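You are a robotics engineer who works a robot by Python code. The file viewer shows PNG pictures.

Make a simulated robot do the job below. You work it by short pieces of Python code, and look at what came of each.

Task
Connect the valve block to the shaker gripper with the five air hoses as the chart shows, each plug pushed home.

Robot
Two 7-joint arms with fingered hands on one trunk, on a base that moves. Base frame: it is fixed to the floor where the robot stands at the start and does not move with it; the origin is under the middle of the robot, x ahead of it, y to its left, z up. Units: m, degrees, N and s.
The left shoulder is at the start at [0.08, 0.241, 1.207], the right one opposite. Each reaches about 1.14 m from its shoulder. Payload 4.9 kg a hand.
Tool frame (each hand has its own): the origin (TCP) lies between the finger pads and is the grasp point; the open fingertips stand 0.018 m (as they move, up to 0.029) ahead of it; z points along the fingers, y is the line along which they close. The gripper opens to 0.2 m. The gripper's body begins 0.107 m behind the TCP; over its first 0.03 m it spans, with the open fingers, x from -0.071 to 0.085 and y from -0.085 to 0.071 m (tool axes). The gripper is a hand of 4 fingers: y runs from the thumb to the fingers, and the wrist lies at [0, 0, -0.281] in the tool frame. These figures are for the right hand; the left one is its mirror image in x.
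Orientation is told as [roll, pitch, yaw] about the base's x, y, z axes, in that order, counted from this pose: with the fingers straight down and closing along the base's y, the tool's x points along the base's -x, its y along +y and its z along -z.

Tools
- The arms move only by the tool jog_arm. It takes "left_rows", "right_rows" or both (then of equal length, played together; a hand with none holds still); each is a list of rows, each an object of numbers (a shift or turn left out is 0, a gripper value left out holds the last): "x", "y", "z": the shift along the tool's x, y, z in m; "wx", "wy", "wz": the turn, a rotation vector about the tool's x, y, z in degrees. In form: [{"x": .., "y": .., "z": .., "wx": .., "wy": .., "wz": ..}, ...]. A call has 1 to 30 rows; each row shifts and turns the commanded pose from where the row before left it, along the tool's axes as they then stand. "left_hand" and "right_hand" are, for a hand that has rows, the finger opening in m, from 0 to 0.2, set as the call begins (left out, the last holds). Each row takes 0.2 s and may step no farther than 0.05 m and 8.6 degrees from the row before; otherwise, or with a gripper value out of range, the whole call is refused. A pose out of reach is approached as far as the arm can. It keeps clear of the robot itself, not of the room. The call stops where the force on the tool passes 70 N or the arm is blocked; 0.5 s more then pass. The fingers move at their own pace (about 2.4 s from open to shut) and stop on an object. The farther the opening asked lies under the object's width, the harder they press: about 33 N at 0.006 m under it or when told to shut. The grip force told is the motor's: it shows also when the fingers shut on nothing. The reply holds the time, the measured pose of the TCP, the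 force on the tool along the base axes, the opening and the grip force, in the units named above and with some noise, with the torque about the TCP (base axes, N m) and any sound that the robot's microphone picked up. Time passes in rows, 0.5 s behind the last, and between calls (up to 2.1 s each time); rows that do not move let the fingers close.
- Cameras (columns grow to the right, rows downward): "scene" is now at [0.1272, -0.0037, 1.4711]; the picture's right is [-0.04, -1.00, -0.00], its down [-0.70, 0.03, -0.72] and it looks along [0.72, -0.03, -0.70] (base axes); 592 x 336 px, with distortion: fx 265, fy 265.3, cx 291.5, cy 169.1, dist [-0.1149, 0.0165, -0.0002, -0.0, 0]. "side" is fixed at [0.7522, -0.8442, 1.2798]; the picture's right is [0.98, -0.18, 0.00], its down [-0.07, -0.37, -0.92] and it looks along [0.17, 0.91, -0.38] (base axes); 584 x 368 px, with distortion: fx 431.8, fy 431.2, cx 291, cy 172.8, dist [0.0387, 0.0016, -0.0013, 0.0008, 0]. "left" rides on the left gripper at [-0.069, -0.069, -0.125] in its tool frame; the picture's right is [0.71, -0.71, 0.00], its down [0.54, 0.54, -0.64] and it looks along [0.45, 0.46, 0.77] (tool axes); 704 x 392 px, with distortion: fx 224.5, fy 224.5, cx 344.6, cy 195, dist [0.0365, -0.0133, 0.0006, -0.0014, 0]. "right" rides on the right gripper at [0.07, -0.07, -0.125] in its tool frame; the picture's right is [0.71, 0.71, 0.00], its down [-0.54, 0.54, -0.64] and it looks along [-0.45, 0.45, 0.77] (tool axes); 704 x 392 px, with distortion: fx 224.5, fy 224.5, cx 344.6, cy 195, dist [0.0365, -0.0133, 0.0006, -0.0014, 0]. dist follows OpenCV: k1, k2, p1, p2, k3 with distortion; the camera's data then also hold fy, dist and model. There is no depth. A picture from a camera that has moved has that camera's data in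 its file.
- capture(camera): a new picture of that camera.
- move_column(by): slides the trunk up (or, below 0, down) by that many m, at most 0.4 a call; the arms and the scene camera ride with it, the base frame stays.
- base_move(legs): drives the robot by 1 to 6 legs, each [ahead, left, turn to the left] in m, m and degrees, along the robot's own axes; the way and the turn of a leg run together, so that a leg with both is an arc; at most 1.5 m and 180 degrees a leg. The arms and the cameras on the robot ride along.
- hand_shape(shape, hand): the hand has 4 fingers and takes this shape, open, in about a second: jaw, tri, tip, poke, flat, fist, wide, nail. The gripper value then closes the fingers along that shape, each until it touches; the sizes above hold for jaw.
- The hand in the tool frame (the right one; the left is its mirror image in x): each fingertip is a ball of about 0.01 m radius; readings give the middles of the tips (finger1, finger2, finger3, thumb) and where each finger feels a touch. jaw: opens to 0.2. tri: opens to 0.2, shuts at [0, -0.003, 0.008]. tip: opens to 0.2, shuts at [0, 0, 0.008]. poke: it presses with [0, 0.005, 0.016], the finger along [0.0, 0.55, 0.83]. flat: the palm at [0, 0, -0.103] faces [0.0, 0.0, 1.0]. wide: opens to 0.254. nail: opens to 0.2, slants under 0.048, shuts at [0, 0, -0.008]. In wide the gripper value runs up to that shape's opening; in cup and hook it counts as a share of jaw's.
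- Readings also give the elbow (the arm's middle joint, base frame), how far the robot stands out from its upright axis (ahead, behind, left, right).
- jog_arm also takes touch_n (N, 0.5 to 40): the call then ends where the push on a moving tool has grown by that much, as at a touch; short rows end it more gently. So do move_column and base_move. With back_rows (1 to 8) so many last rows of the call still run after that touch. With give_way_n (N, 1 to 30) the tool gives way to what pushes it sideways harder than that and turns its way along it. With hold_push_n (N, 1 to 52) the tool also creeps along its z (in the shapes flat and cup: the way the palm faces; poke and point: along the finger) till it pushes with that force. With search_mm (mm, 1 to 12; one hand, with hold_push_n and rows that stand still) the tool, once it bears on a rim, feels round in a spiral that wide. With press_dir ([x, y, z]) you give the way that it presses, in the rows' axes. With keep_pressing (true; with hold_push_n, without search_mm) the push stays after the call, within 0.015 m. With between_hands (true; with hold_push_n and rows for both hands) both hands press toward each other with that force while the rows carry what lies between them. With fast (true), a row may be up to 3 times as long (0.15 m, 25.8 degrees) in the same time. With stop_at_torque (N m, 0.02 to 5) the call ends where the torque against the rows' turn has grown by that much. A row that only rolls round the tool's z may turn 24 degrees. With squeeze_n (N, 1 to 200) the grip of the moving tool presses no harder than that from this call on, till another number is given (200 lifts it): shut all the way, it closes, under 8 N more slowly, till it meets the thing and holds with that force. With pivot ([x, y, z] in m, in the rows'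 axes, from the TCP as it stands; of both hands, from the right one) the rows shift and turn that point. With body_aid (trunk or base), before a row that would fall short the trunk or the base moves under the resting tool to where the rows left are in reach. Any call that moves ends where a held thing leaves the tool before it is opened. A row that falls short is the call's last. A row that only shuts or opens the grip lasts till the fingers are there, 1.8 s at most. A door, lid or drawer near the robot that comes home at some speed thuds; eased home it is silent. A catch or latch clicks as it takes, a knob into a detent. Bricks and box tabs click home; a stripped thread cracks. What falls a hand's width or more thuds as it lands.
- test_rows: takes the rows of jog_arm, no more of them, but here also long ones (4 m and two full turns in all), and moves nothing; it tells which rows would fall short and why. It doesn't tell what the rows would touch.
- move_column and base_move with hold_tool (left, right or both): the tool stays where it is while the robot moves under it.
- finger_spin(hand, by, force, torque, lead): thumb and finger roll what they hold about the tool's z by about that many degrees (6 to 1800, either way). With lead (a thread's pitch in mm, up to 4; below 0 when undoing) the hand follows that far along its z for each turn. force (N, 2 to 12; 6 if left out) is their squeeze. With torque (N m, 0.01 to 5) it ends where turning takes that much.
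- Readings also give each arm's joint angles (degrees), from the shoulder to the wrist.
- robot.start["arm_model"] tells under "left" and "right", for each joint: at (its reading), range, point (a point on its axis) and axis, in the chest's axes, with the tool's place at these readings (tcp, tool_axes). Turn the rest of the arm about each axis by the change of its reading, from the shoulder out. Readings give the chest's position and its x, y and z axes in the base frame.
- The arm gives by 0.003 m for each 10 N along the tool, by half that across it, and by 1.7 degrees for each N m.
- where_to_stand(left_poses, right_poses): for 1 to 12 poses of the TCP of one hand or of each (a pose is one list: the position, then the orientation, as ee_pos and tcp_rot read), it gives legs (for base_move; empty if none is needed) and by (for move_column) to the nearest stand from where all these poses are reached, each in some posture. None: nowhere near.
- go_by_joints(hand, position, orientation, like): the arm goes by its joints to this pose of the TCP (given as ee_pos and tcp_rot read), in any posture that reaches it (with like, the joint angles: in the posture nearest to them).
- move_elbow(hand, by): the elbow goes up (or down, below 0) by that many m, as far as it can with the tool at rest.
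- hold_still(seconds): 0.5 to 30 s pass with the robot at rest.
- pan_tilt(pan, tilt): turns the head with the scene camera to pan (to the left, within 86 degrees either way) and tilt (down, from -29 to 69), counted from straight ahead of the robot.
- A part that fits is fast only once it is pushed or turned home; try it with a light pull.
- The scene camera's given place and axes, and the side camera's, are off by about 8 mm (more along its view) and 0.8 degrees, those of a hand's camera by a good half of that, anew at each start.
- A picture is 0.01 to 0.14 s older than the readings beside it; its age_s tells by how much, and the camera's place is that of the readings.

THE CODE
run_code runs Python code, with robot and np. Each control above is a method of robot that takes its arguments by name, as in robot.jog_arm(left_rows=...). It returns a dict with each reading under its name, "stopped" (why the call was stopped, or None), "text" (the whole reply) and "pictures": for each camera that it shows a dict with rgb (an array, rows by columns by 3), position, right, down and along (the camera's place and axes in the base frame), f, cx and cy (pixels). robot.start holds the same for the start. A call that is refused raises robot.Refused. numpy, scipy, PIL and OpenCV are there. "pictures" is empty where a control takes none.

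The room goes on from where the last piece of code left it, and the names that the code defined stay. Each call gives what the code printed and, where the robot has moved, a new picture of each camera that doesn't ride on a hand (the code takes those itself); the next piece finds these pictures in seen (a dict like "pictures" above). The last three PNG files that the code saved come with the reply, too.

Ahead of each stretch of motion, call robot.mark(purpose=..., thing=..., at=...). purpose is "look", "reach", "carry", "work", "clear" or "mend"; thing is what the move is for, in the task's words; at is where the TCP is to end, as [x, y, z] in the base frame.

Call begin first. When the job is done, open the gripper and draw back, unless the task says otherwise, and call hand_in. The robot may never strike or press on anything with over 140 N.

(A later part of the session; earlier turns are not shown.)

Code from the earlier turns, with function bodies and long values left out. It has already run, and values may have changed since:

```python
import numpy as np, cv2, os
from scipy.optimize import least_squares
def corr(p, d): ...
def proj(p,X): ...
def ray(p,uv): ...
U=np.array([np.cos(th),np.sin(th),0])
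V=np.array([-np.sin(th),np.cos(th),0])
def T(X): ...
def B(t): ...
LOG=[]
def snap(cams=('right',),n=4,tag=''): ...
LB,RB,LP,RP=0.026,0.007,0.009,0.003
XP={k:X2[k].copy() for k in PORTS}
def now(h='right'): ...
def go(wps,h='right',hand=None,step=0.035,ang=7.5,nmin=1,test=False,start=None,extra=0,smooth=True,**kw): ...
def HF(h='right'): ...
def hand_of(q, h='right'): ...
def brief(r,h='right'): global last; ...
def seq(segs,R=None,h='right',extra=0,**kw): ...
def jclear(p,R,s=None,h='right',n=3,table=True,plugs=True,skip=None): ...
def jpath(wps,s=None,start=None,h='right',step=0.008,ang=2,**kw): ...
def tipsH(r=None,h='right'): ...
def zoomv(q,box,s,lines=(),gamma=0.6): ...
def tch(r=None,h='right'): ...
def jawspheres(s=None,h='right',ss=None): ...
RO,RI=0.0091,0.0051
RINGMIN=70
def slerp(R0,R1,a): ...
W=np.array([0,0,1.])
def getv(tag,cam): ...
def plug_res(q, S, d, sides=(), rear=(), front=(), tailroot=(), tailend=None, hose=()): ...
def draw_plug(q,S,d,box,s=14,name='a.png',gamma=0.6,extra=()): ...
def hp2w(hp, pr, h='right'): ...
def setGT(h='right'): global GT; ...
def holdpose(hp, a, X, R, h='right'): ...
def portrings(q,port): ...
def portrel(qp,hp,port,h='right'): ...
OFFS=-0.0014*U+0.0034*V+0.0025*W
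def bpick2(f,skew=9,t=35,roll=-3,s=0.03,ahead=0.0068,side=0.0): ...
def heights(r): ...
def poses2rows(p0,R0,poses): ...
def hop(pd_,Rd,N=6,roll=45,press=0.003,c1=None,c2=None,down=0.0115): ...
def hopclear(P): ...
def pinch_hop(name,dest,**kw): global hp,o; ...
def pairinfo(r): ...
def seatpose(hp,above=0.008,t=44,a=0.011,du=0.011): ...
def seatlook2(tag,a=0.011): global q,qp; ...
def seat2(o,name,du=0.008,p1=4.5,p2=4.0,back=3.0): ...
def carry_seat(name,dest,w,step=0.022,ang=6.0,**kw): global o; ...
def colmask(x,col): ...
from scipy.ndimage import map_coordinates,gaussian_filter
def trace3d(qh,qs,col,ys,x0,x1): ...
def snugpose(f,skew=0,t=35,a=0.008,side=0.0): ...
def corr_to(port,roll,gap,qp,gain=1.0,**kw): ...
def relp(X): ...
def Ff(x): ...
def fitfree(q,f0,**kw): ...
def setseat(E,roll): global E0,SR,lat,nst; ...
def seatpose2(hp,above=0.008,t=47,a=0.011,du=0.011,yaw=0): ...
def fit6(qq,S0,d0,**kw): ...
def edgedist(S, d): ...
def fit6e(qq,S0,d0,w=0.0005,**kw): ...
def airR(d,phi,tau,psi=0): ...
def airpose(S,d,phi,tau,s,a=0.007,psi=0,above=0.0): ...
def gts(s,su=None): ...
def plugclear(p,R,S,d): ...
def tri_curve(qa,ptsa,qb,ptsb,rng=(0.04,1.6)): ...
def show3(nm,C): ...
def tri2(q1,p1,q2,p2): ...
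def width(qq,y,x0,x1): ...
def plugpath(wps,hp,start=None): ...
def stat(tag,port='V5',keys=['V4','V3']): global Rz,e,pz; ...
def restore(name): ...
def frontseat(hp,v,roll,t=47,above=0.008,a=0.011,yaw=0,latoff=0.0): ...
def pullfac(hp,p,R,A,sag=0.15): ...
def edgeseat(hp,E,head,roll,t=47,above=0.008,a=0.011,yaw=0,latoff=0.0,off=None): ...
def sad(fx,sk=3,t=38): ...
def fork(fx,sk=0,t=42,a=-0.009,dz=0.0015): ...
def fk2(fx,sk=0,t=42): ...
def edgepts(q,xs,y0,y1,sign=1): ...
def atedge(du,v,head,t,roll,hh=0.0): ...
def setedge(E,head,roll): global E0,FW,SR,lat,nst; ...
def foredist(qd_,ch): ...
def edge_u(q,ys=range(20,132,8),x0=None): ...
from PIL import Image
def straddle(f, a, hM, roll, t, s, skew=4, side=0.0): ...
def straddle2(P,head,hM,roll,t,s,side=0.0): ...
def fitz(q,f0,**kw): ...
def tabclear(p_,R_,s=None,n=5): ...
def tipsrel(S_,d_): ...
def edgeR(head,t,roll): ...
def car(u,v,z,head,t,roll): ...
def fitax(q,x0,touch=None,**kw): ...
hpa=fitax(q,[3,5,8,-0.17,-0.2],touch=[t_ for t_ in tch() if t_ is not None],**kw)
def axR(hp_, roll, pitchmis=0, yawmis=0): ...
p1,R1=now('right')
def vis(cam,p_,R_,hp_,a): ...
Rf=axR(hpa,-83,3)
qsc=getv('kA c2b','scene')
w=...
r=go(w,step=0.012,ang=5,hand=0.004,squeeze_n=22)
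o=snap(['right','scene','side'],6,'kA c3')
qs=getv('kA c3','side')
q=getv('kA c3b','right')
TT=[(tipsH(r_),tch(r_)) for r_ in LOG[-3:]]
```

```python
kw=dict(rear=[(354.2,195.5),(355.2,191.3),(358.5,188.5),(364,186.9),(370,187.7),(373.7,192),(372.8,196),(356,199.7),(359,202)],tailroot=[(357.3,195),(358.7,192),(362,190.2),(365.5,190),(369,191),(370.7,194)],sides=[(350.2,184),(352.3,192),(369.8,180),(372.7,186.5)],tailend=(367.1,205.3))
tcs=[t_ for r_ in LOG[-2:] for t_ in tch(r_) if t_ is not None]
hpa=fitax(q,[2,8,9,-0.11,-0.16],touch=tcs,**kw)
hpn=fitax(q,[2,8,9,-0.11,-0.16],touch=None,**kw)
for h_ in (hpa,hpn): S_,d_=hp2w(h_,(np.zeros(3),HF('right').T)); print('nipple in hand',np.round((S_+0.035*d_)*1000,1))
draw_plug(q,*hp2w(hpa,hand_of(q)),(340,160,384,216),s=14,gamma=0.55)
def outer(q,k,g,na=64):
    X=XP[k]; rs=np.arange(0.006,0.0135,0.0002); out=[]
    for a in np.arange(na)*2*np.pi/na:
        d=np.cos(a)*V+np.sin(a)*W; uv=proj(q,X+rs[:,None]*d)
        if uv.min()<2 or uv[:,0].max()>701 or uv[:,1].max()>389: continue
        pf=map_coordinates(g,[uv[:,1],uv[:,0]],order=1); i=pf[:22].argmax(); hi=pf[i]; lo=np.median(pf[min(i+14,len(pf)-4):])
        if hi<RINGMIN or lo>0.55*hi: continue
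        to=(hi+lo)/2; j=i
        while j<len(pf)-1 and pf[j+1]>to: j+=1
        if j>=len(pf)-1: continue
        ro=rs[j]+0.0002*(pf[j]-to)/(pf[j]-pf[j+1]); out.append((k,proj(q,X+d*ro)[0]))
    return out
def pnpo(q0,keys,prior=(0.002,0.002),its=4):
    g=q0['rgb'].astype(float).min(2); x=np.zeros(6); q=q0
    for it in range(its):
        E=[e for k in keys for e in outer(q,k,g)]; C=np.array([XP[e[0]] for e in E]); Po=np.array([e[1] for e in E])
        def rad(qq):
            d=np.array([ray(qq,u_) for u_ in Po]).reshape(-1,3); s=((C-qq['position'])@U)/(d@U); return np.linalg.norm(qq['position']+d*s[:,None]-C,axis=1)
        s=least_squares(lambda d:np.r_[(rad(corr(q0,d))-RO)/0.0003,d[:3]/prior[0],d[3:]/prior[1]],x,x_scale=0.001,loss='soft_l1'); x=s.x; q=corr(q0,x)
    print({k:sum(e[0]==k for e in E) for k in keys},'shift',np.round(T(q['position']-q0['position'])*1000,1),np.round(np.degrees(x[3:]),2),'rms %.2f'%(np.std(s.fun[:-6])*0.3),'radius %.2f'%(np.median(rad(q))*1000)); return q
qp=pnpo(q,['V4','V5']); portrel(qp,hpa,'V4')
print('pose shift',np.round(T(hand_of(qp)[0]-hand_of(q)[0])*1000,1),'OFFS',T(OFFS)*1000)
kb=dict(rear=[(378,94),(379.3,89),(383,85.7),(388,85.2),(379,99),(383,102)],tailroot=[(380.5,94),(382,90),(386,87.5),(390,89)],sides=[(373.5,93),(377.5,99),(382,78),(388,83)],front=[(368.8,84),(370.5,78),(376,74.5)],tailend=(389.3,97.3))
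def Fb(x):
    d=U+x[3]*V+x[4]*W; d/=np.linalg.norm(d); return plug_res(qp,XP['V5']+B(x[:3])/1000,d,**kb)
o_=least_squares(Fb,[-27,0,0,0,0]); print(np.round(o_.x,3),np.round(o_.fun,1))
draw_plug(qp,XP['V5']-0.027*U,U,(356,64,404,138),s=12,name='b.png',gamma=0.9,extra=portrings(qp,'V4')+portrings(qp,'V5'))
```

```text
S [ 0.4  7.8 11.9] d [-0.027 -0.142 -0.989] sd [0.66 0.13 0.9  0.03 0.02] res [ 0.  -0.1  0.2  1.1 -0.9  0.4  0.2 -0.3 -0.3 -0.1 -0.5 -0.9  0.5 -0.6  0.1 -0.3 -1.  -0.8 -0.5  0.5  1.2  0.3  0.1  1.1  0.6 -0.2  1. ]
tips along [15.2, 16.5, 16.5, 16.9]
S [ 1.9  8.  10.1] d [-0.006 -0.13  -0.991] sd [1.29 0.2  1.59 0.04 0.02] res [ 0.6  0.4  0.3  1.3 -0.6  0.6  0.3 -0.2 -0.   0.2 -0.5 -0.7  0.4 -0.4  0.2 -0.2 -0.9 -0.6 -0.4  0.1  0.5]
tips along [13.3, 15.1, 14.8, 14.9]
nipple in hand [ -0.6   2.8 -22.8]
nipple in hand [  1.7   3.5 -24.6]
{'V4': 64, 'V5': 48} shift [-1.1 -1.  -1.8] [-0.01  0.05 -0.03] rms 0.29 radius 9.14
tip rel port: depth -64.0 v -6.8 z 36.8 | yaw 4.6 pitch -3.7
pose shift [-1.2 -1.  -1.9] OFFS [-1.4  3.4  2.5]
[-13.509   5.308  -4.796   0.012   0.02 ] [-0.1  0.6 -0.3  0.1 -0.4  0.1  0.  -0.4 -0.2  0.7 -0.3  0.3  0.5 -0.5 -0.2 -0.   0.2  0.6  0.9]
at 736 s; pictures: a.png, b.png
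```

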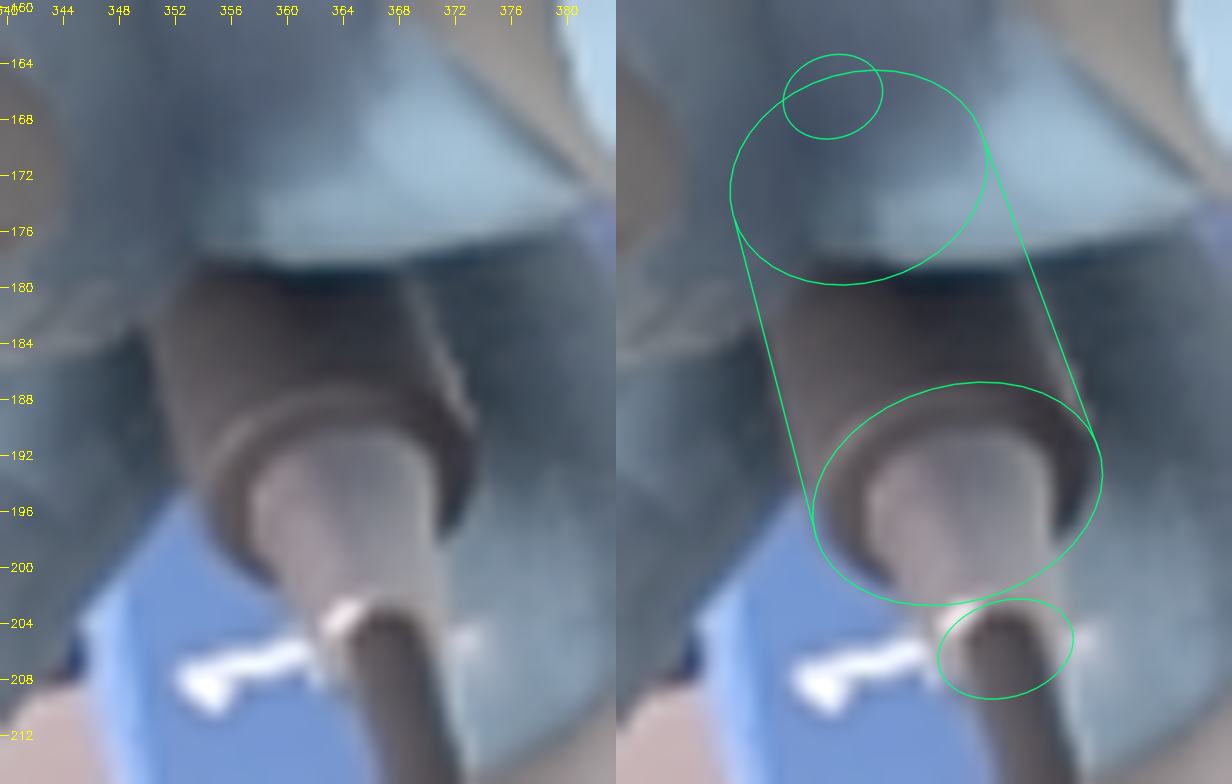

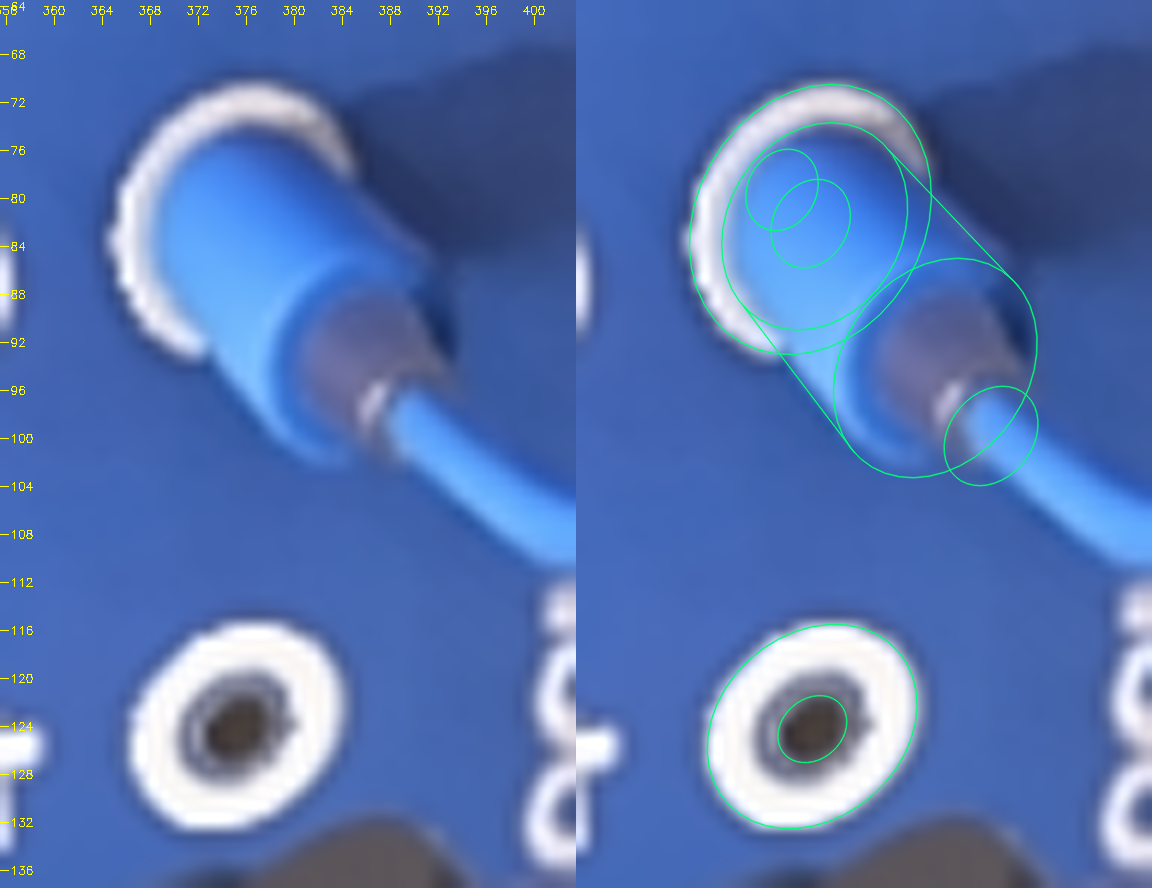

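```python
def plug_res2(q,S,d,dim,sides=(),rear=(),front=(),tailroot=(),tailend=None):
    rb,lb,rt,lt=dim
    o=np.array(q['position'],float); res=[]; sc=q['f']/np.linalg.norm(S+0.013*d-o)
    for px in sides:
        a=ray(q,px); n=np.cross(a,d); n/=np.linalg.norm(n); res.append((abs((S-o)@n)-rb)*sc)
    e1=np.cross(d,[0.1,0.2,1.]); e1/=np.linalg.norm(e1); e2=np.cross(d,e1); th=np.linspace(0,2*np.pi,181)
    def circres(C,r,pts):
        if len(pts)==0: return
        P=np.array(proj(q,C+r*(np.cos(th)[:,None]*e1+np.sin(th)[:,None]*e2))).reshape(-1,2); c=P[:-1].mean(0)
        for px in pts:
            px=np.array(px,float); A=P[:-1]; Bv=P[1:]-A; tt=np.clip(((px-A)*Bv).sum(1)/(Bv**2).sum(1),0,1)
            Q=A+tt[:,None]*Bv; D=np.linalg.norm(Q-px,axis=1); i=np.argmin(D)
            res.append(D[i]*np.sign(np.linalg.norm(px-c)-np.linalg.norm(Q[i]-c)))
    circres(S+0.0004*d,rb-0.0002,rear); circres(S+(lb-0.0004)*d,rb-0.0002,front); circres(S,rt,tailroot)
    if tailend is not None: res+=list(np.ravel(proj(q,S-lt*d))[:2]-np.array(tailend))
    return np.array(res)
o_=least_squares(lambda x:plug_res2(qp,XP['V5']+B(x[:3])/1000*[1,1,1],U,np.array([x[3],-x[0]-0.3,x[4],x[5]])/1000,**kb),[-25,0,0,6.5,4.5,10]); print(np.round(o_.x,2),np.round(o_.fun,1))
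o_=least_squares(lambda x:plug_res2(qp,XP['V5']+x[0]*U/1000,U,np.array([x[1],x[4],x[2],x[3]])/1000,**kb),[-25,6.5,4.5,10,24]); print(np.round(o_.x,2),np.round(o_.fun,1))
pr=hand_of(q); Hm=pr[1]@HF('right')
for dim in [(7,26,4.75,10.5),(6.7,25,4.55,10),(6.5,24,4.4,9.7),(6.5,24,4.5,10)]:
    def F(x):
        dh=np.array([x[3],x[4],-1.0]); dh/=np.linalg.norm(dh); Sh=x[:3]/1000
        res=list(plug_res2(q,pr[0]+Hm@Sh,Hm@dh,np.array(dim)/1000,**kw)/0.4)
        for t_ in tcs:
            w_=np.array(t_)/1000-Sh; res.append((np.linalg.norm(w_-(w_@dh)*dh)-x[5]/1000)/0.0005)
        return np.array(res)
    o_=least_squares(F,[1,8,11,-0.05,-0.14,7]); x=o_.x; dh=np.array([x[3],x[4],-1.0]); dh/=np.linalg.norm(dh)
    print(dim,np.round(x,2),'nipple',np.round(x[:3]+(dim[1]+9)*dh,1),'cost %.1f'%o_.cost)
```

```text
[-25.73   0.04  -0.5    6.61   4.56   7.73] [ 0.1  0.5 -0.8 -0.1 -0.3  0.4  0.4 -0.2 -0.3  0.4 -0.   0.1 -0.1 -0.4  0.   0.2  0.1 -0.4  0.4]
[-26.26   6.53   4.66   7.7   25.46] [-0.2  0.2 -0.4  0.4 -0.6  0.3  0.6  0.3 -0.7  0.1 -0.3  0.   0.2 -0.9 -0.2  0.4  0.5 -0.8  0.7]
(7, 26, 4.75, 10.5) [ 0.29  7.77 11.98 -0.03 -0.15  7.8 ] nipple [ -0.8   2.5 -22.6] cost 10.0
(6.7, 25, 4.55, 10) [-0.75  7.66 13.37  0.02 -0.14  7.75] nipple [ -0.    3.  -20.3] cost 10.0
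(6.5, 24, 4.4, 9.7) [-1.62  7.56 14.51  0.06 -0.13  7.71] nipple [  0.4   3.4 -18.2] cost 16.8
(6.5, 24, 4.5, 10) [-1.65  7.55 14.57  0.06 -0.13  7.71] nipple [  0.4   3.4 -18.1] cost 15.9
at 736 s; pictures: none, as the robot has not moved
```

```python
def mkhp(S_,d_): d_=np.array(d_,float)/np.linalg.norm(d_); return np.r_[np.array(S_)/1000,np.degrees(np.arctan2(d_[1],d_[0])),np.degrees(np.arcsin(d_[2]))]
hpa=mkhp([-0.3,7.7,13.0],[-0.01,-0.14,-0.99])
QREF=qp
OF2=now('right')[0]-hand_of(qp)[0]; OF2=hand_of(q)[0]-hand_of(qp)[0]; print(T(OF2)*1000)
Rf=axR(hpa,-84,4,2)
def axpose(du,dv=0,dz=0,R=None): return holdpose(hpa,LB+LP,XP['V4']+OF2+B([du,dv,dz])/1000,Rf if R is None else R)
w=[axpose(-45,0,16),axpose(-26,1,4),axpose(-12,0,0)]
print(jpath(w)); print(jclear(*axpose(8),None,n=5))
r=go(w,step=0.008,ang=3,touch_n=6); pairinfo(r)
o=snap(['right','side'],12,'kA c4'); q=getv('kA c4','right'); qs=getv('kA c4','side'); setGT()
draw_plug(q,*hp2w(hpa,hand_of(q)),(340,160,384,216),s=11,gamma=0.55)
Image.fromarray(zoomv(o['side'],(280,140,360,220),10,gamma=0.8)).save('b.png')
Image.fromarray(cv2.resize(q['rgb'],None,fx=2,fy=2,interpolation=cv2.INTER_CUBIC)).save('c.png')
```

```text
[1.1676 0.9928 1.9468]
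[(8.4, 'plugV5', 'LL1', 1.0), (11.5, 'table', 'LL0', 1.0), (16.7, 'valve', 'LR2', 1.0), (18.6, 'chart', 'palm', 0.33), (25.8, 'foot', 'UL0', 0.78)]
[(-3.3, 'valve', 'LR2'), (3.2, 'plugV5', 'LL1'), (11.5, 'table', 'LL0'), (20.9, 'sol4', 'UR2'), (23.2, 'sol3', 'UR1')]
t 739.6 stop None | T [ 0.9314 -0.3667  0.8555] rpy [-71.4, -49.6, 107.3] F [-0.4 -0.  -0.2] M [-0.    0.01  0.02] open 0.0184 grip 22.1 q [-77.8, 5.4, 56.1, 73.9, -96.6, -19.4, -32.5] elb [ 0.29 -0.54  1.05] {'right_touch': [[0.0063, -0.0029, 0.0032], [0.0017, 0.0111, 0.0062], [-0.0044, -0.0012, 0.004], None], "right joints allow a turn about the tool's z of": [200.0, -180.0], 'stops so far': 1}
 settled [ 0.9314 -0.3677  0.8552] err [ 0.3 -1.  -1.1] [-0.07  0.02 -0.17]
[[-11.1, 4.2, -2.7], [9.1, 11.8, -5.6], [6.5, -7.5, -2.8], [-5.7, -6.2, -3.0]] [[-6.5, 2.4, -3.2], [6.6, 9.1, -6.2], [2.3, -4.0, -4.0], None] pair 11.6
at 740 s; pictures: scene, side, a.png, b.png, c.png
```

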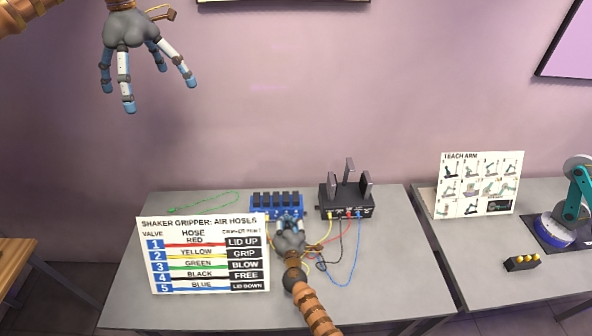

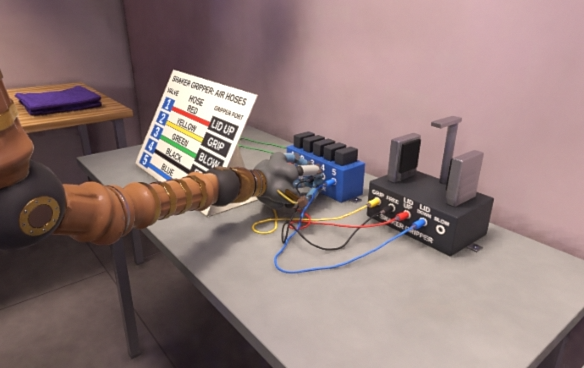

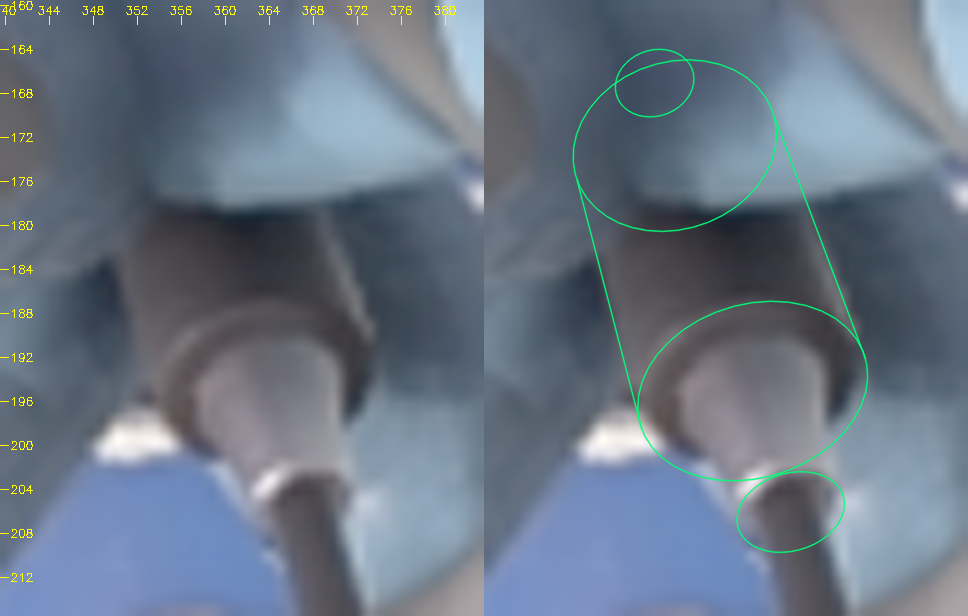

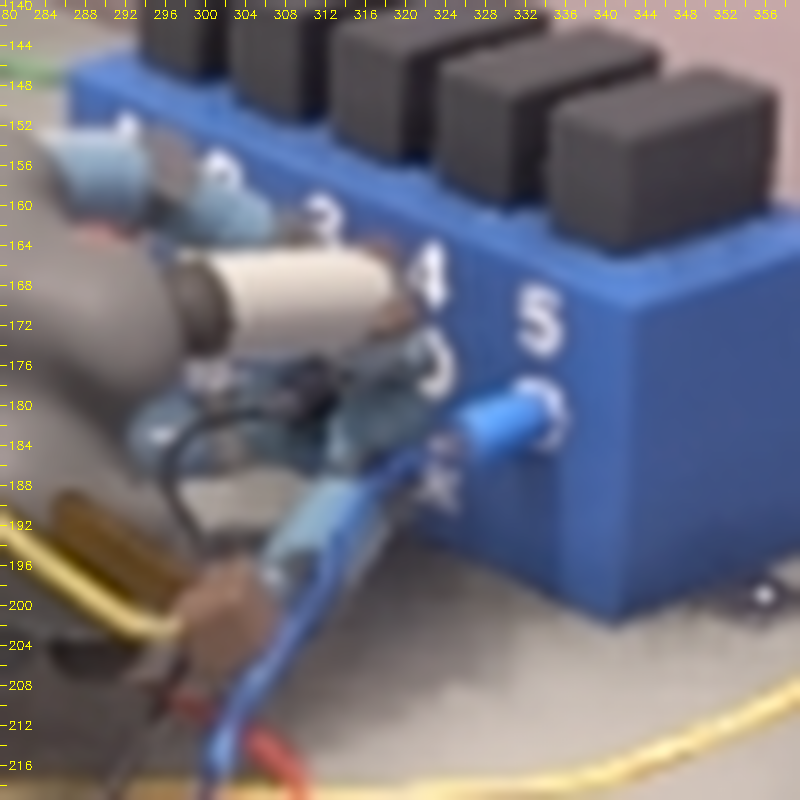

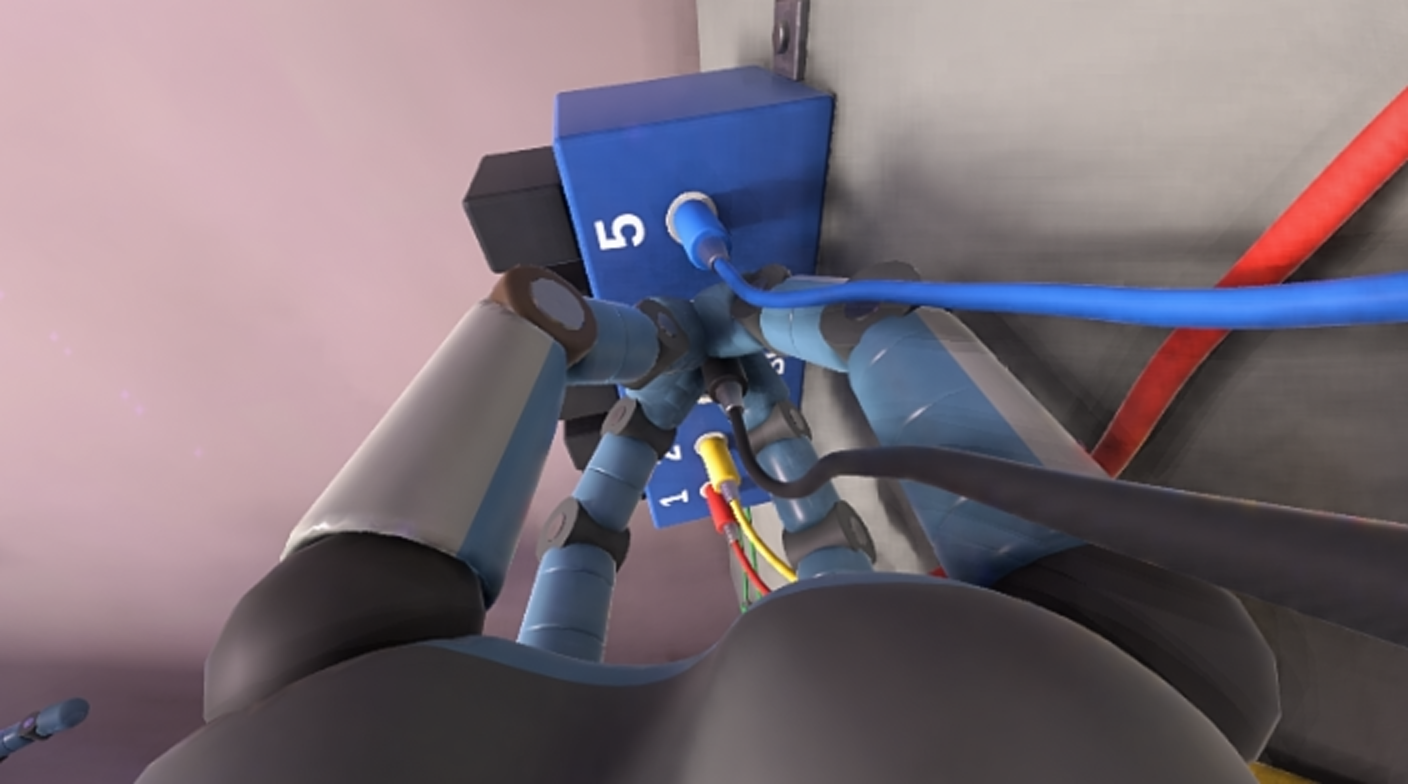

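```python
qp=pnpo(q,['V5','V3','V2','V1']); e=portrel(qp,hpa,'V4'); print('pose shift',np.round(T(hand_of(qp)[0]-hand_of(q)[0])*1000,1))
qp2=pnpo(q,['V5']); portrel(qp2,hpa,'V4')
th=np.linspace(0,2*np.pi,49)
ex=[np.array(proj(qp,XP[k]+RO*(np.cos(th)[:,None]*V+np.sin(th)[:,None]*W))) for k in ('V5','V3','V2','V1')]
Image.fromarray(np.hstack([zoomv(q,(324,88,372,140),14,lines=ex,gamma=0.9),zoomv(q,(334,194,372,255),12,lines=ex,gamma=0.9)[:728]])).save('a.png')
# side camera check of the held plug's tail against the seated blue one
L=[]
for S_,d_ in [hp2w(hpa,hand_of(qp)),(XP['V5']-0.026*U,U)]:
    e1=np.cross(d_,W); e1/=np.linalg.norm(e1); e2=np.cross(d_,e1)
    for a,r_ in [(0,0.0066),(-0.0098,0.003),(0.0255,0.0066)]: L.append(np.array(proj(qs,S_+a*d_+r_*(np.cos(th)[:,None]*e1+np.sin(th)[:,None]*e2))))
L+=[np.array(proj(qs,XP[k]+RO*(np.cos(th)[:,None]*V+np.sin(th)[:,None]*W))) for k in ('V5','V4')]
Image.fromarray(np.hstack([zoomv(qs,(300,166,342,194),16,gamma=0.6),zoomv(qs,(300,166,342,194),16,lines=L,gamma=0.6)])).save('b.png')
```

```text
{'V5': 46, 'V3': 9, 'V2': 48, 'V1': 23} shift [-2.5 -0.2 -1.3] [ 0.02  0.24 -0.13] rms 0.38 radius 9.17
tip rel port: depth -13.1 v -0.3 z -1.1 | yaw 1.9 pitch -4.1
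pose shift [-2.6 -0.2 -1.9]
{'V5': 46} shift [-1.3  0.2 -1.9] [0.   0.01 0.01] rms 0.39 radius 9.09
tip rel port: depth -11.8 v 0.1 z -1.1 | yaw 1.8 pitch -4.0
at 740 s; pictures: a.png, b.png
```

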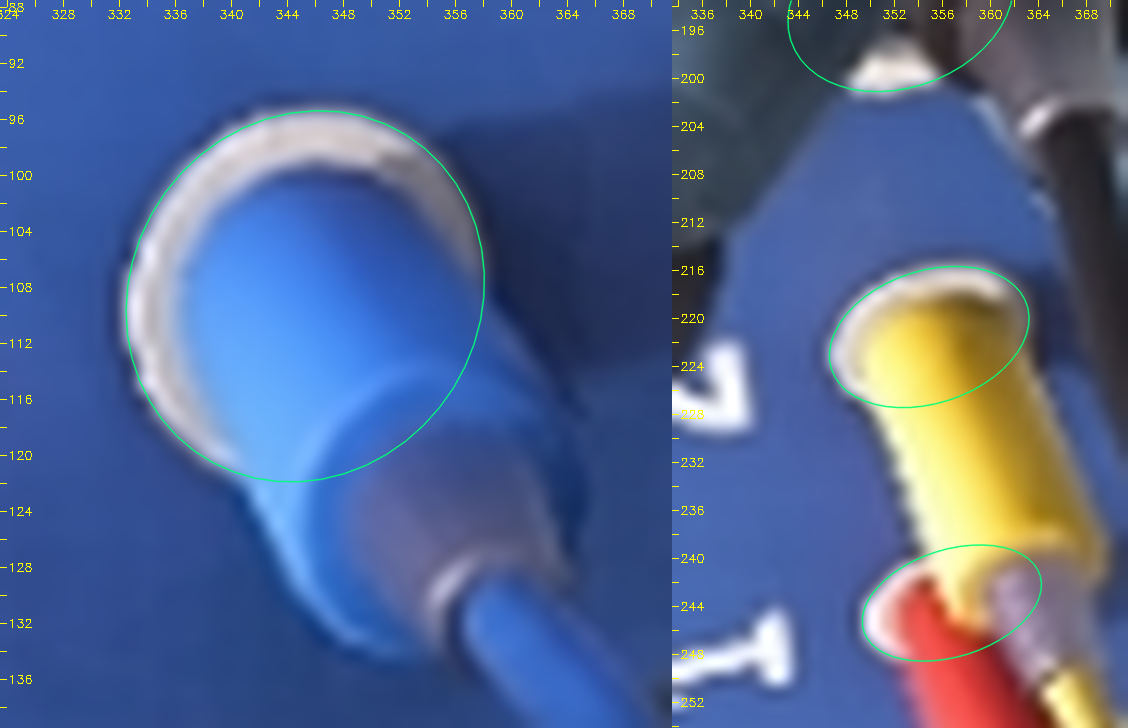

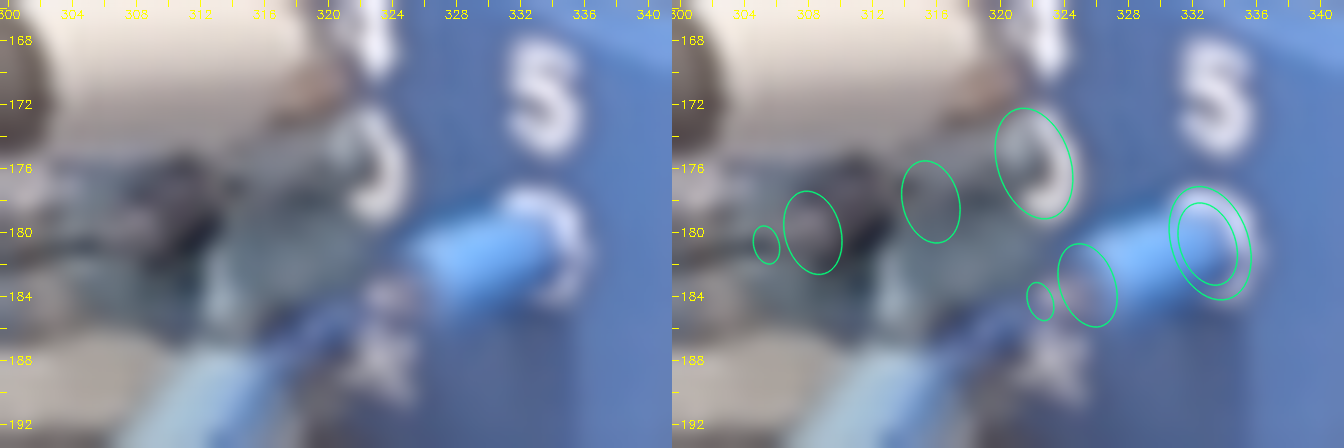

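```python
robot.mark(purpose='work',thing='push the black plug home in valve 4',at=axpose(8)[0].tolist())
r=seq([((6,0.3,1.0),2),((12,0,0),6)],touch_n=3,extra=1); pairinfo(r)
def axlook(tag,n=8):
    global q,qp
    snap(['right'],n,tag); q=getv(tag,'right'); setGT()
    qp=pnpo(q,['V5','V3','V2','V1']); e=portrel(qp,hpa,'V4')
    draw_plug(q,*hp2w(hpa,hand_of(q)),(340,160,384,216),s=13,gamma=0.55)
    pz,Rz=hand_of(qp); print('tips',np.round(T(np.array(last['right_fingertips'])@Rz.T+pz-XP['V4'])*1000,1).tolist())
axlook('kA c5')
```

```text
t 741.7 T [ 0.9451 -0.3679  0.8555] [-71.5, -49.6, 107.3] F [-0.2  0.8 -0.4] M [-0.   -0.01  0.02] open 0.0184 grip 21.4 stop stopped in row 8 (right hand): the force on the tool changed by as much as was asked; the commanded pose now lies on the row's line, as far along as the tool got heard None
   touch [[6.7, -2.8, 3.5], [2.0, 11.0, 6.1], [-4.0, -1.0, 4.1], None] tips [[10.8, -4.9, 2.7], [1.9, 14.8, 5.6], [-9.9, -0.7, 2.8], [-0.3, -8.4, 3.0]]
   > stops so far: 1
[[-11.1, 4.2, -2.7], [9.1, 11.8, -5.6], [6.5, -7.5, -2.8], [-5.7, -6.2, -3.0]] [[-6.7, 2.8, -3.5], [6.4, 9.2, -6.1], [2.1, -3.5, -4.1], None] pair 11.6
{'V5': 47, 'V3': 49, 'V2': 43, 'V1': 34} shift [-2.1  0.4 -3.1] [ 0.25  0.07 -0.34] rms 0.59 radius 9.12
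tip rel port: depth 1.1 v -0.3 z -0.5 | yaw 1.6 pitch -3.7
tips [[-17.4, -11.6, 1.0], [-16.8, 9.4, -5.1], [-15.4, 4.9, 14.0], [-15.1, -7.1, 11.5]]
at 742 s; pictures: scene, side, a.png
```

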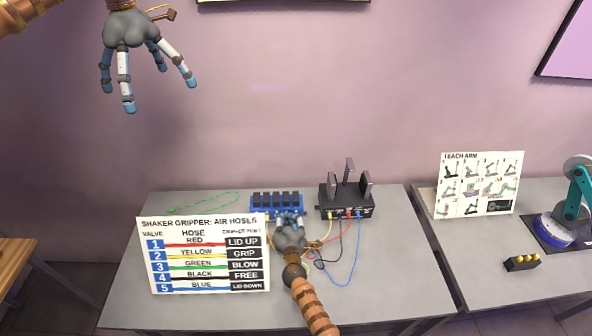

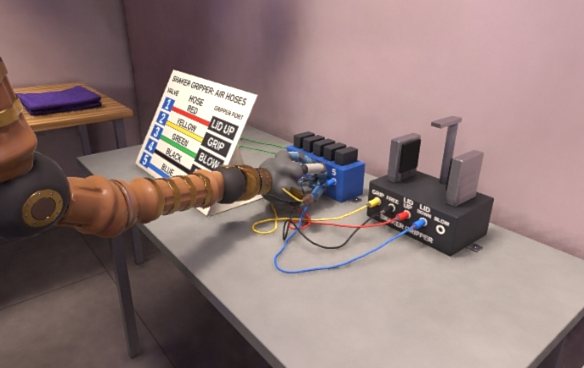

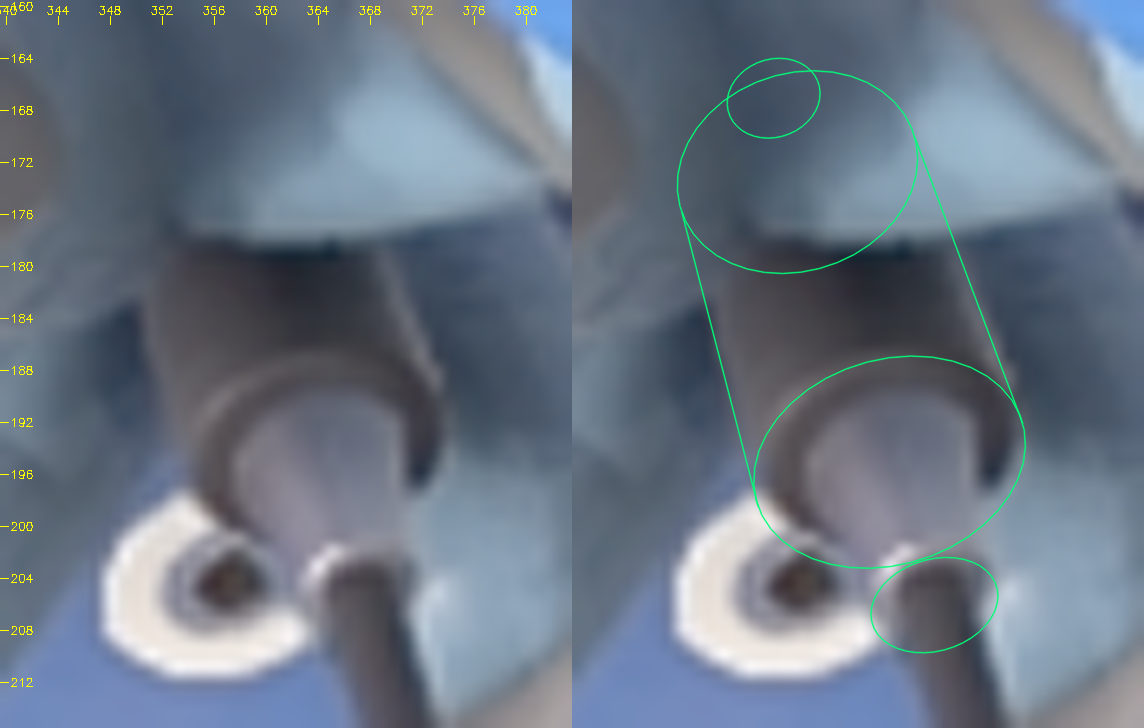

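```python
r=seq([((0.5,0.8,0.3),1),((4,0,0),3)],touch_n=5,extra=1); pairinfo(r)
axlook('kA c6')
```

```text
t 743.1 T [ 0.9474 -0.3659  0.8565] [-71.5, -49.6, 107.3] F [ 0.2 -0.2  0. ] M [ 0.01 -0.02 -0.04] open 0.0184 grip 21.7 stop stopped in row 5 (right hand): the force on the tool changed by as much as was asked; the commanded pose now lies on the row's line, as far along as the tool got heard None
   touch [[6.8, -2.7, 2.8], [1.9, 10.8, 5.5], [-3.7, -1.1, 3.1], None] tips [[10.8, -4.9, 2.7], [1.9, 14.8, 5.6], [-9.9, -0.7, 2.8], [-0.3, -8.4, 3.0]]
   > stops so far: 1
[[-11.1, 4.2, -2.7], [9.1, 11.8, -5.6], [6.5, -7.5, -2.8], [-5.7, -6.2, -3.0]] [[-6.7, 2.9, -2.8], [6.3, 9.0, -5.5], [1.8, -3.4, -3.1], None] pair 11.6
{'V5': 47, 'V3': 48, 'V2': 43, 'V1': 33} shift [-0.7  0.3 -2.5] [ 0.1   0.25 -0.14] rms 0.60 radius 9.13
tip rel port: depth 2.2 v 0.2 z -0.4 | yaw 1.7 pitch -4.0
tips [[-16.3, -11.1, 1.2], [-15.8, 9.9, -4.9], [-14.3, 5.4, 14.2], [-14.0, -6.6, 11.7]]
at 743 s; pictures: scene, side, a.png
```

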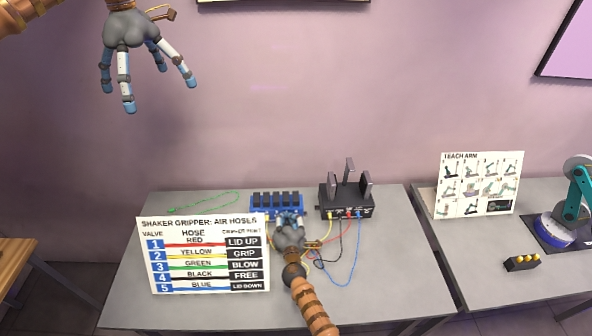

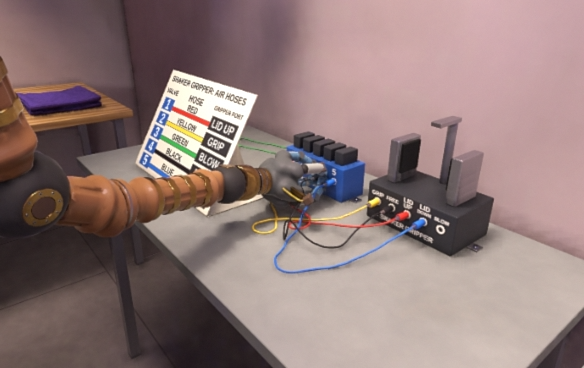

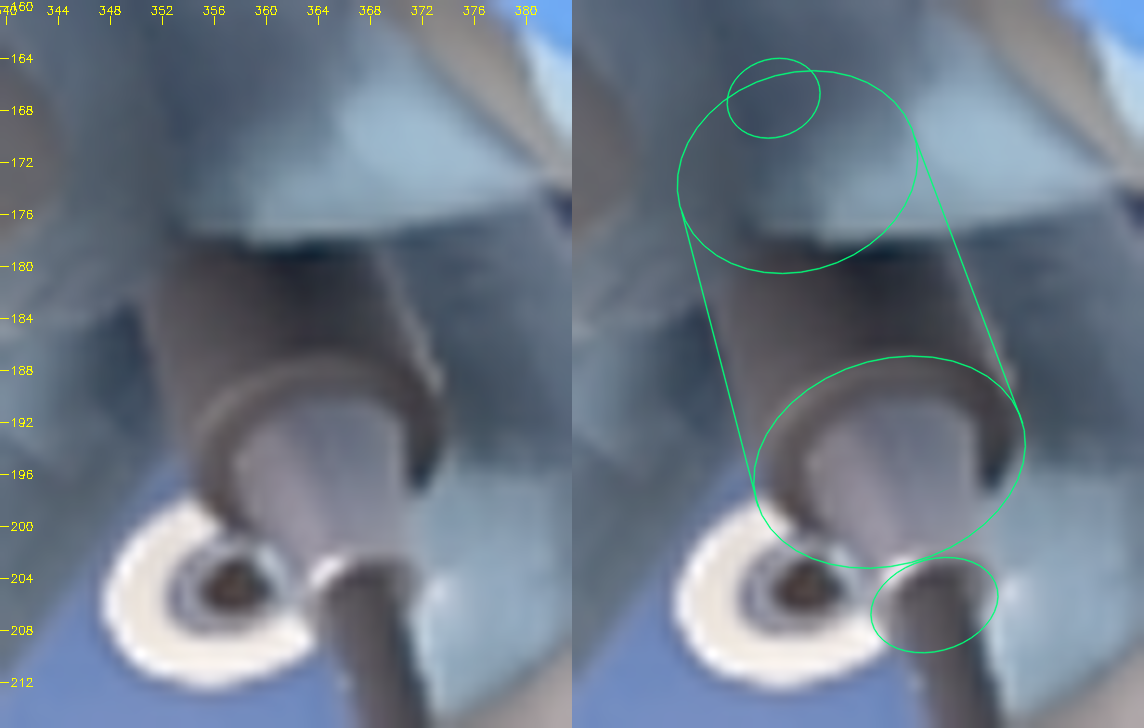

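```python
r=seq([((5,0,0),4)],touch_n=13,extra=2,squeeze_n=26); pairinfo(r)
axlook('kA c7')
```

```text
t 744.4 T [ 0.9475 -0.3652  0.8561] [-71.6, -49.5, 107.4] F [-10.7  -2.    1.5] M [ 0.   -0.01 -0.04] open 0.0186 grip 25.8 stop None heard None
   touch [[7.9, -3.3, 3.2], [2.2, 10.8, 5.5], [-4.0, -0.7, 4.0], None] tips [[11.7, -6.1, 2.6], [1.9, 14.8, 5.6], [-8.4, -1.4, 2.3], [-0.6, -8.7, 2.0]]
   > stops so far: 1
[[-12.6, 4.0, -2.6], [9.1, 11.8, -5.6], [4.9, -6.9, -2.3], [-5.7, -6.6, -2.0]] [[-7.9, 3.3, -3.2], [6.1, 9.2, -5.5], [2.3, -3.3, -4.0], None] pair 12.6
{'V5': 47, 'V3': 46, 'V2': 40, 'V1': 36} shift [-0.9 -0.5 -2.3] [ 0.3   0.1  -0.32] rms 0.61 radius 9.13
tip rel port: depth 2.7 v 0.5 z -0.1 | yaw 1.5 pitch -3.8
tips [[-15.9, -12.3, 1.5], [-15.2, 10.2, -4.7], [-14.4, 4.2, 13.8], [-14.5, -6.4, 12.5]]
at 744 s; pictures: scene, side, a.png
```

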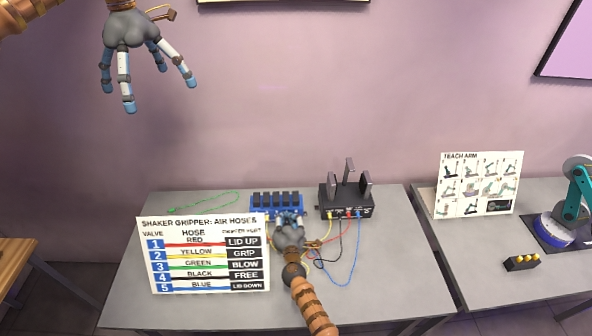

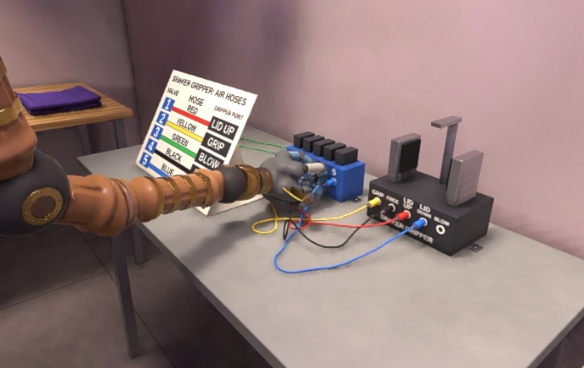

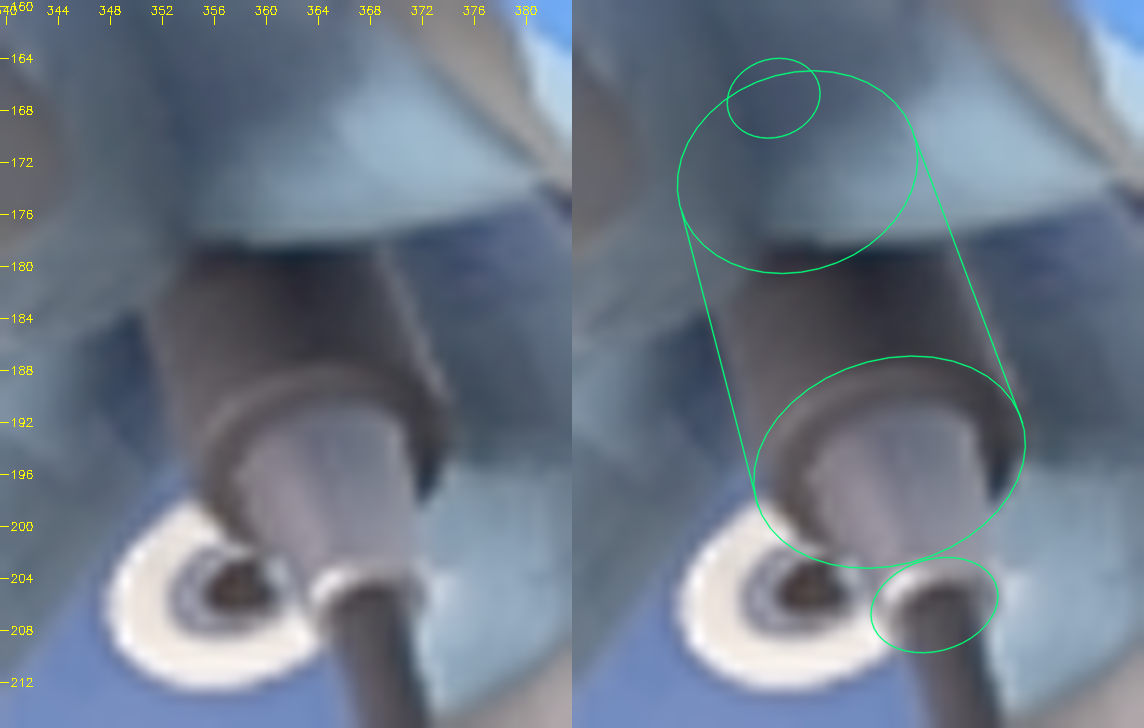

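```python
def shift(qa,qb,box,mask=None):
    A=(qa['rgb'].astype(float)/255)**0.6; Bm=(qb['rgb'].astype(float)/255)**0.6; yy,xx=np.mgrid[box[1]:box[3],box[0]:box[2]]
    a=A[yy,xx].mean(2); Bg=Bm.mean(2)
    def F(x): return (x[2]*map_coordinates(Bg,[yy+x[1],xx+x[0]],order=3)+x[3]-a).ravel()
    return np.round(least_squares(F,[0,0,1,0]).x[:2],2)
qa=getv('kA c4','right')
for tg in ('kA c3b','kA c5','kA c6','kA c7'):
    qb=getv(tg,'right'); print(tg,'shoulder',shift(qa,qb,(356,185,373,195)),'tail end',shift(qa,qb,(364,200,371,207)),'LL edge',shift(qa,qb,(352,172,372,181)),'body left',shift(qa,qb,(347,180,356,192)))
Image.fromarray(np.hstack([zoomv(getv(t_,'right'),(346,170,378,214),11,gamma=0.55) for t_ in ('kA c4','kA c5','kA c6','kA c7')])).save('a.png')
for r_ in LOG:
    if r_.get('heard') and 'snap' in str(r_['heard']):
        i=LOG.index(r_); print('---')
        for x in LOG[i-4:i+1]: print(x['time_s'],np.round(T(x['right_ee_pos']),4),np.round(T(x.get('right_mean force',x['right_force'])),1),str(x['stopped'])[:20],x.get('heard'))
```

```text
kA c3b shoulder [0.06 0.05] tail end [-0.03  0.29] LL edge [-0.02  0.13] body left [0.05 0.04]
kA c5 shoulder [ 0.18 -0.29] tail end [ 0.34 -0.38] LL edge [ 0.15 -0.13] body left [ 0.1  -0.11]
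kA c6 shoulder [0.31 0.07] tail end [0.51 0.07] LL edge [ 0.18 -0.23] body left [0.2 0.1]
kA c7 shoulder [0.57 0.65] tail end [0.7  1.34] LL edge [ 0.5  -0.08] body left [0.44 0.76]
---
157.7 [ 0.927  -0.5453  0.851 ] [-12.4   1.3   7. ] None None
161.5 [ 0.9248 -0.5455  0.8486] [0.1 0.2 0.7] None None
163.1 [ 0.9246 -0.5452  0.8489] [-0.7 -0.2  0.1] None None
164.4 [ 0.9296 -0.5449  0.8497] [-9.8 -0.3  0.2] None None
167.8 [ 0.9311 -0.5459  0.8476] [-11.6  -0.6   0.4] None snap
---
300.0 [ 0.9305 -0.2565  0.8568] [ 0.3  1.  -1.3] None None
301.0 [ 0.9318 -0.2574  0.8573] [-0.4  0.5  0.1] stopped in row 3 (ri None
302.9 [ 0.9344 -0.2557  0.8579] [-5.6 -0.1  2.4] None None
304.8 [ 0.9374 -0.2557  0.8581] [-11.3  -0.    3.2] None None
306.5 [ 0.9407 -0.2566  0.8584] [-9.   1.   4.3] None snap
---
331.2 [ 0.933  -0.2918  0.8569] [ 0.7 -0.5 -0.4] None None
332.8 [ 0.9369 -0.2936  0.8589] [ 0.2 -1.1  0.3] stopped in row 5 (ri None
335.2 [ 0.9411 -0.29    0.8557] [-8.8 -5.1  3. ] None None
336.7 [ 0.9435 -0.2905  0.8581] [-16.1  -7.    6.6] None None
338.4 [ 0.9448 -0.2897  0.8573] [-16.1  -8.2  10.1] None snap
---
367.1 [ 0.9796 -0.7506  0.8993] [ 0.6 -4.6  0.5] None None
369.6 [ 0.9192 -0.5901  0.861 ] [ 0.2 -0.   0.5] None None
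371.5 [ 0.9363 -0.593   0.8582] [0.3 0.9 2.7] stopped in row 7 (ri None
372.4 [ 0.9384 -0.5919  0.8606] [-5.  -0.8  0.2] None None
373.4 [ 0.9427 -0.5921  0.8594] [-9.5  0.8  4.3] None snap
---
492.8 [ 0.9325 -0.6347  0.8581] [ 0.4  0.6 -0.1] None None
494.4 [ 0.9391 -0.6345  0.8587] [-1.   0.1 -0.1] stopped in row 6 (ri None
495.7 [ 0.9413 -0.6331  0.8604] [-4.6  0.9  3.8] None None
497.0 [ 0.945  -0.6344  0.8608] [-11.9   3.2   6. ] None None
498.3 [ 0.9467 -0.6341  0.8609] [-11.4  -1.2   3.4] None snap
---
528.4 [ 0.9483 -0.6722  0.8607] [-14.3  -3.5   1.6] None None
529.4 [ 0.9486 -0.6722  0.8604] [-14.3  -4.9   8.3] None None
530.9 [ 0.9488 -0.6714  0.8586] [-9.  -1.6  2.7] None None
531.9 [ 0.9494 -0.6713  0.8589] [-14.9  -3.6   1.2] None None
533.1 [ 0.9493 -0.6703  0.8588] [-15.3  -1.8  -0.7] None snap
---
629.2 [ 0.9404 -0.4149  0.8605] [ 0.1 -1.1  3.6] stopped in row 4 (ri None
630.4 [ 0.9376 -0.4141  0.8614] [-1.5  0.9  1.1] None None
631.4 [ 0.9395 -0.4132  0.8586] [-3.  -0.3 -0.5] None None
632.9 [ 0.9419 -0.4132  0.8595] [-8.7  0.9  2.6] None None
633.9 [ 0.9445 -0.4128  0.8597] [-14.7  -0.3   1.4] None snap
at 744 s; pictures: a.png
```

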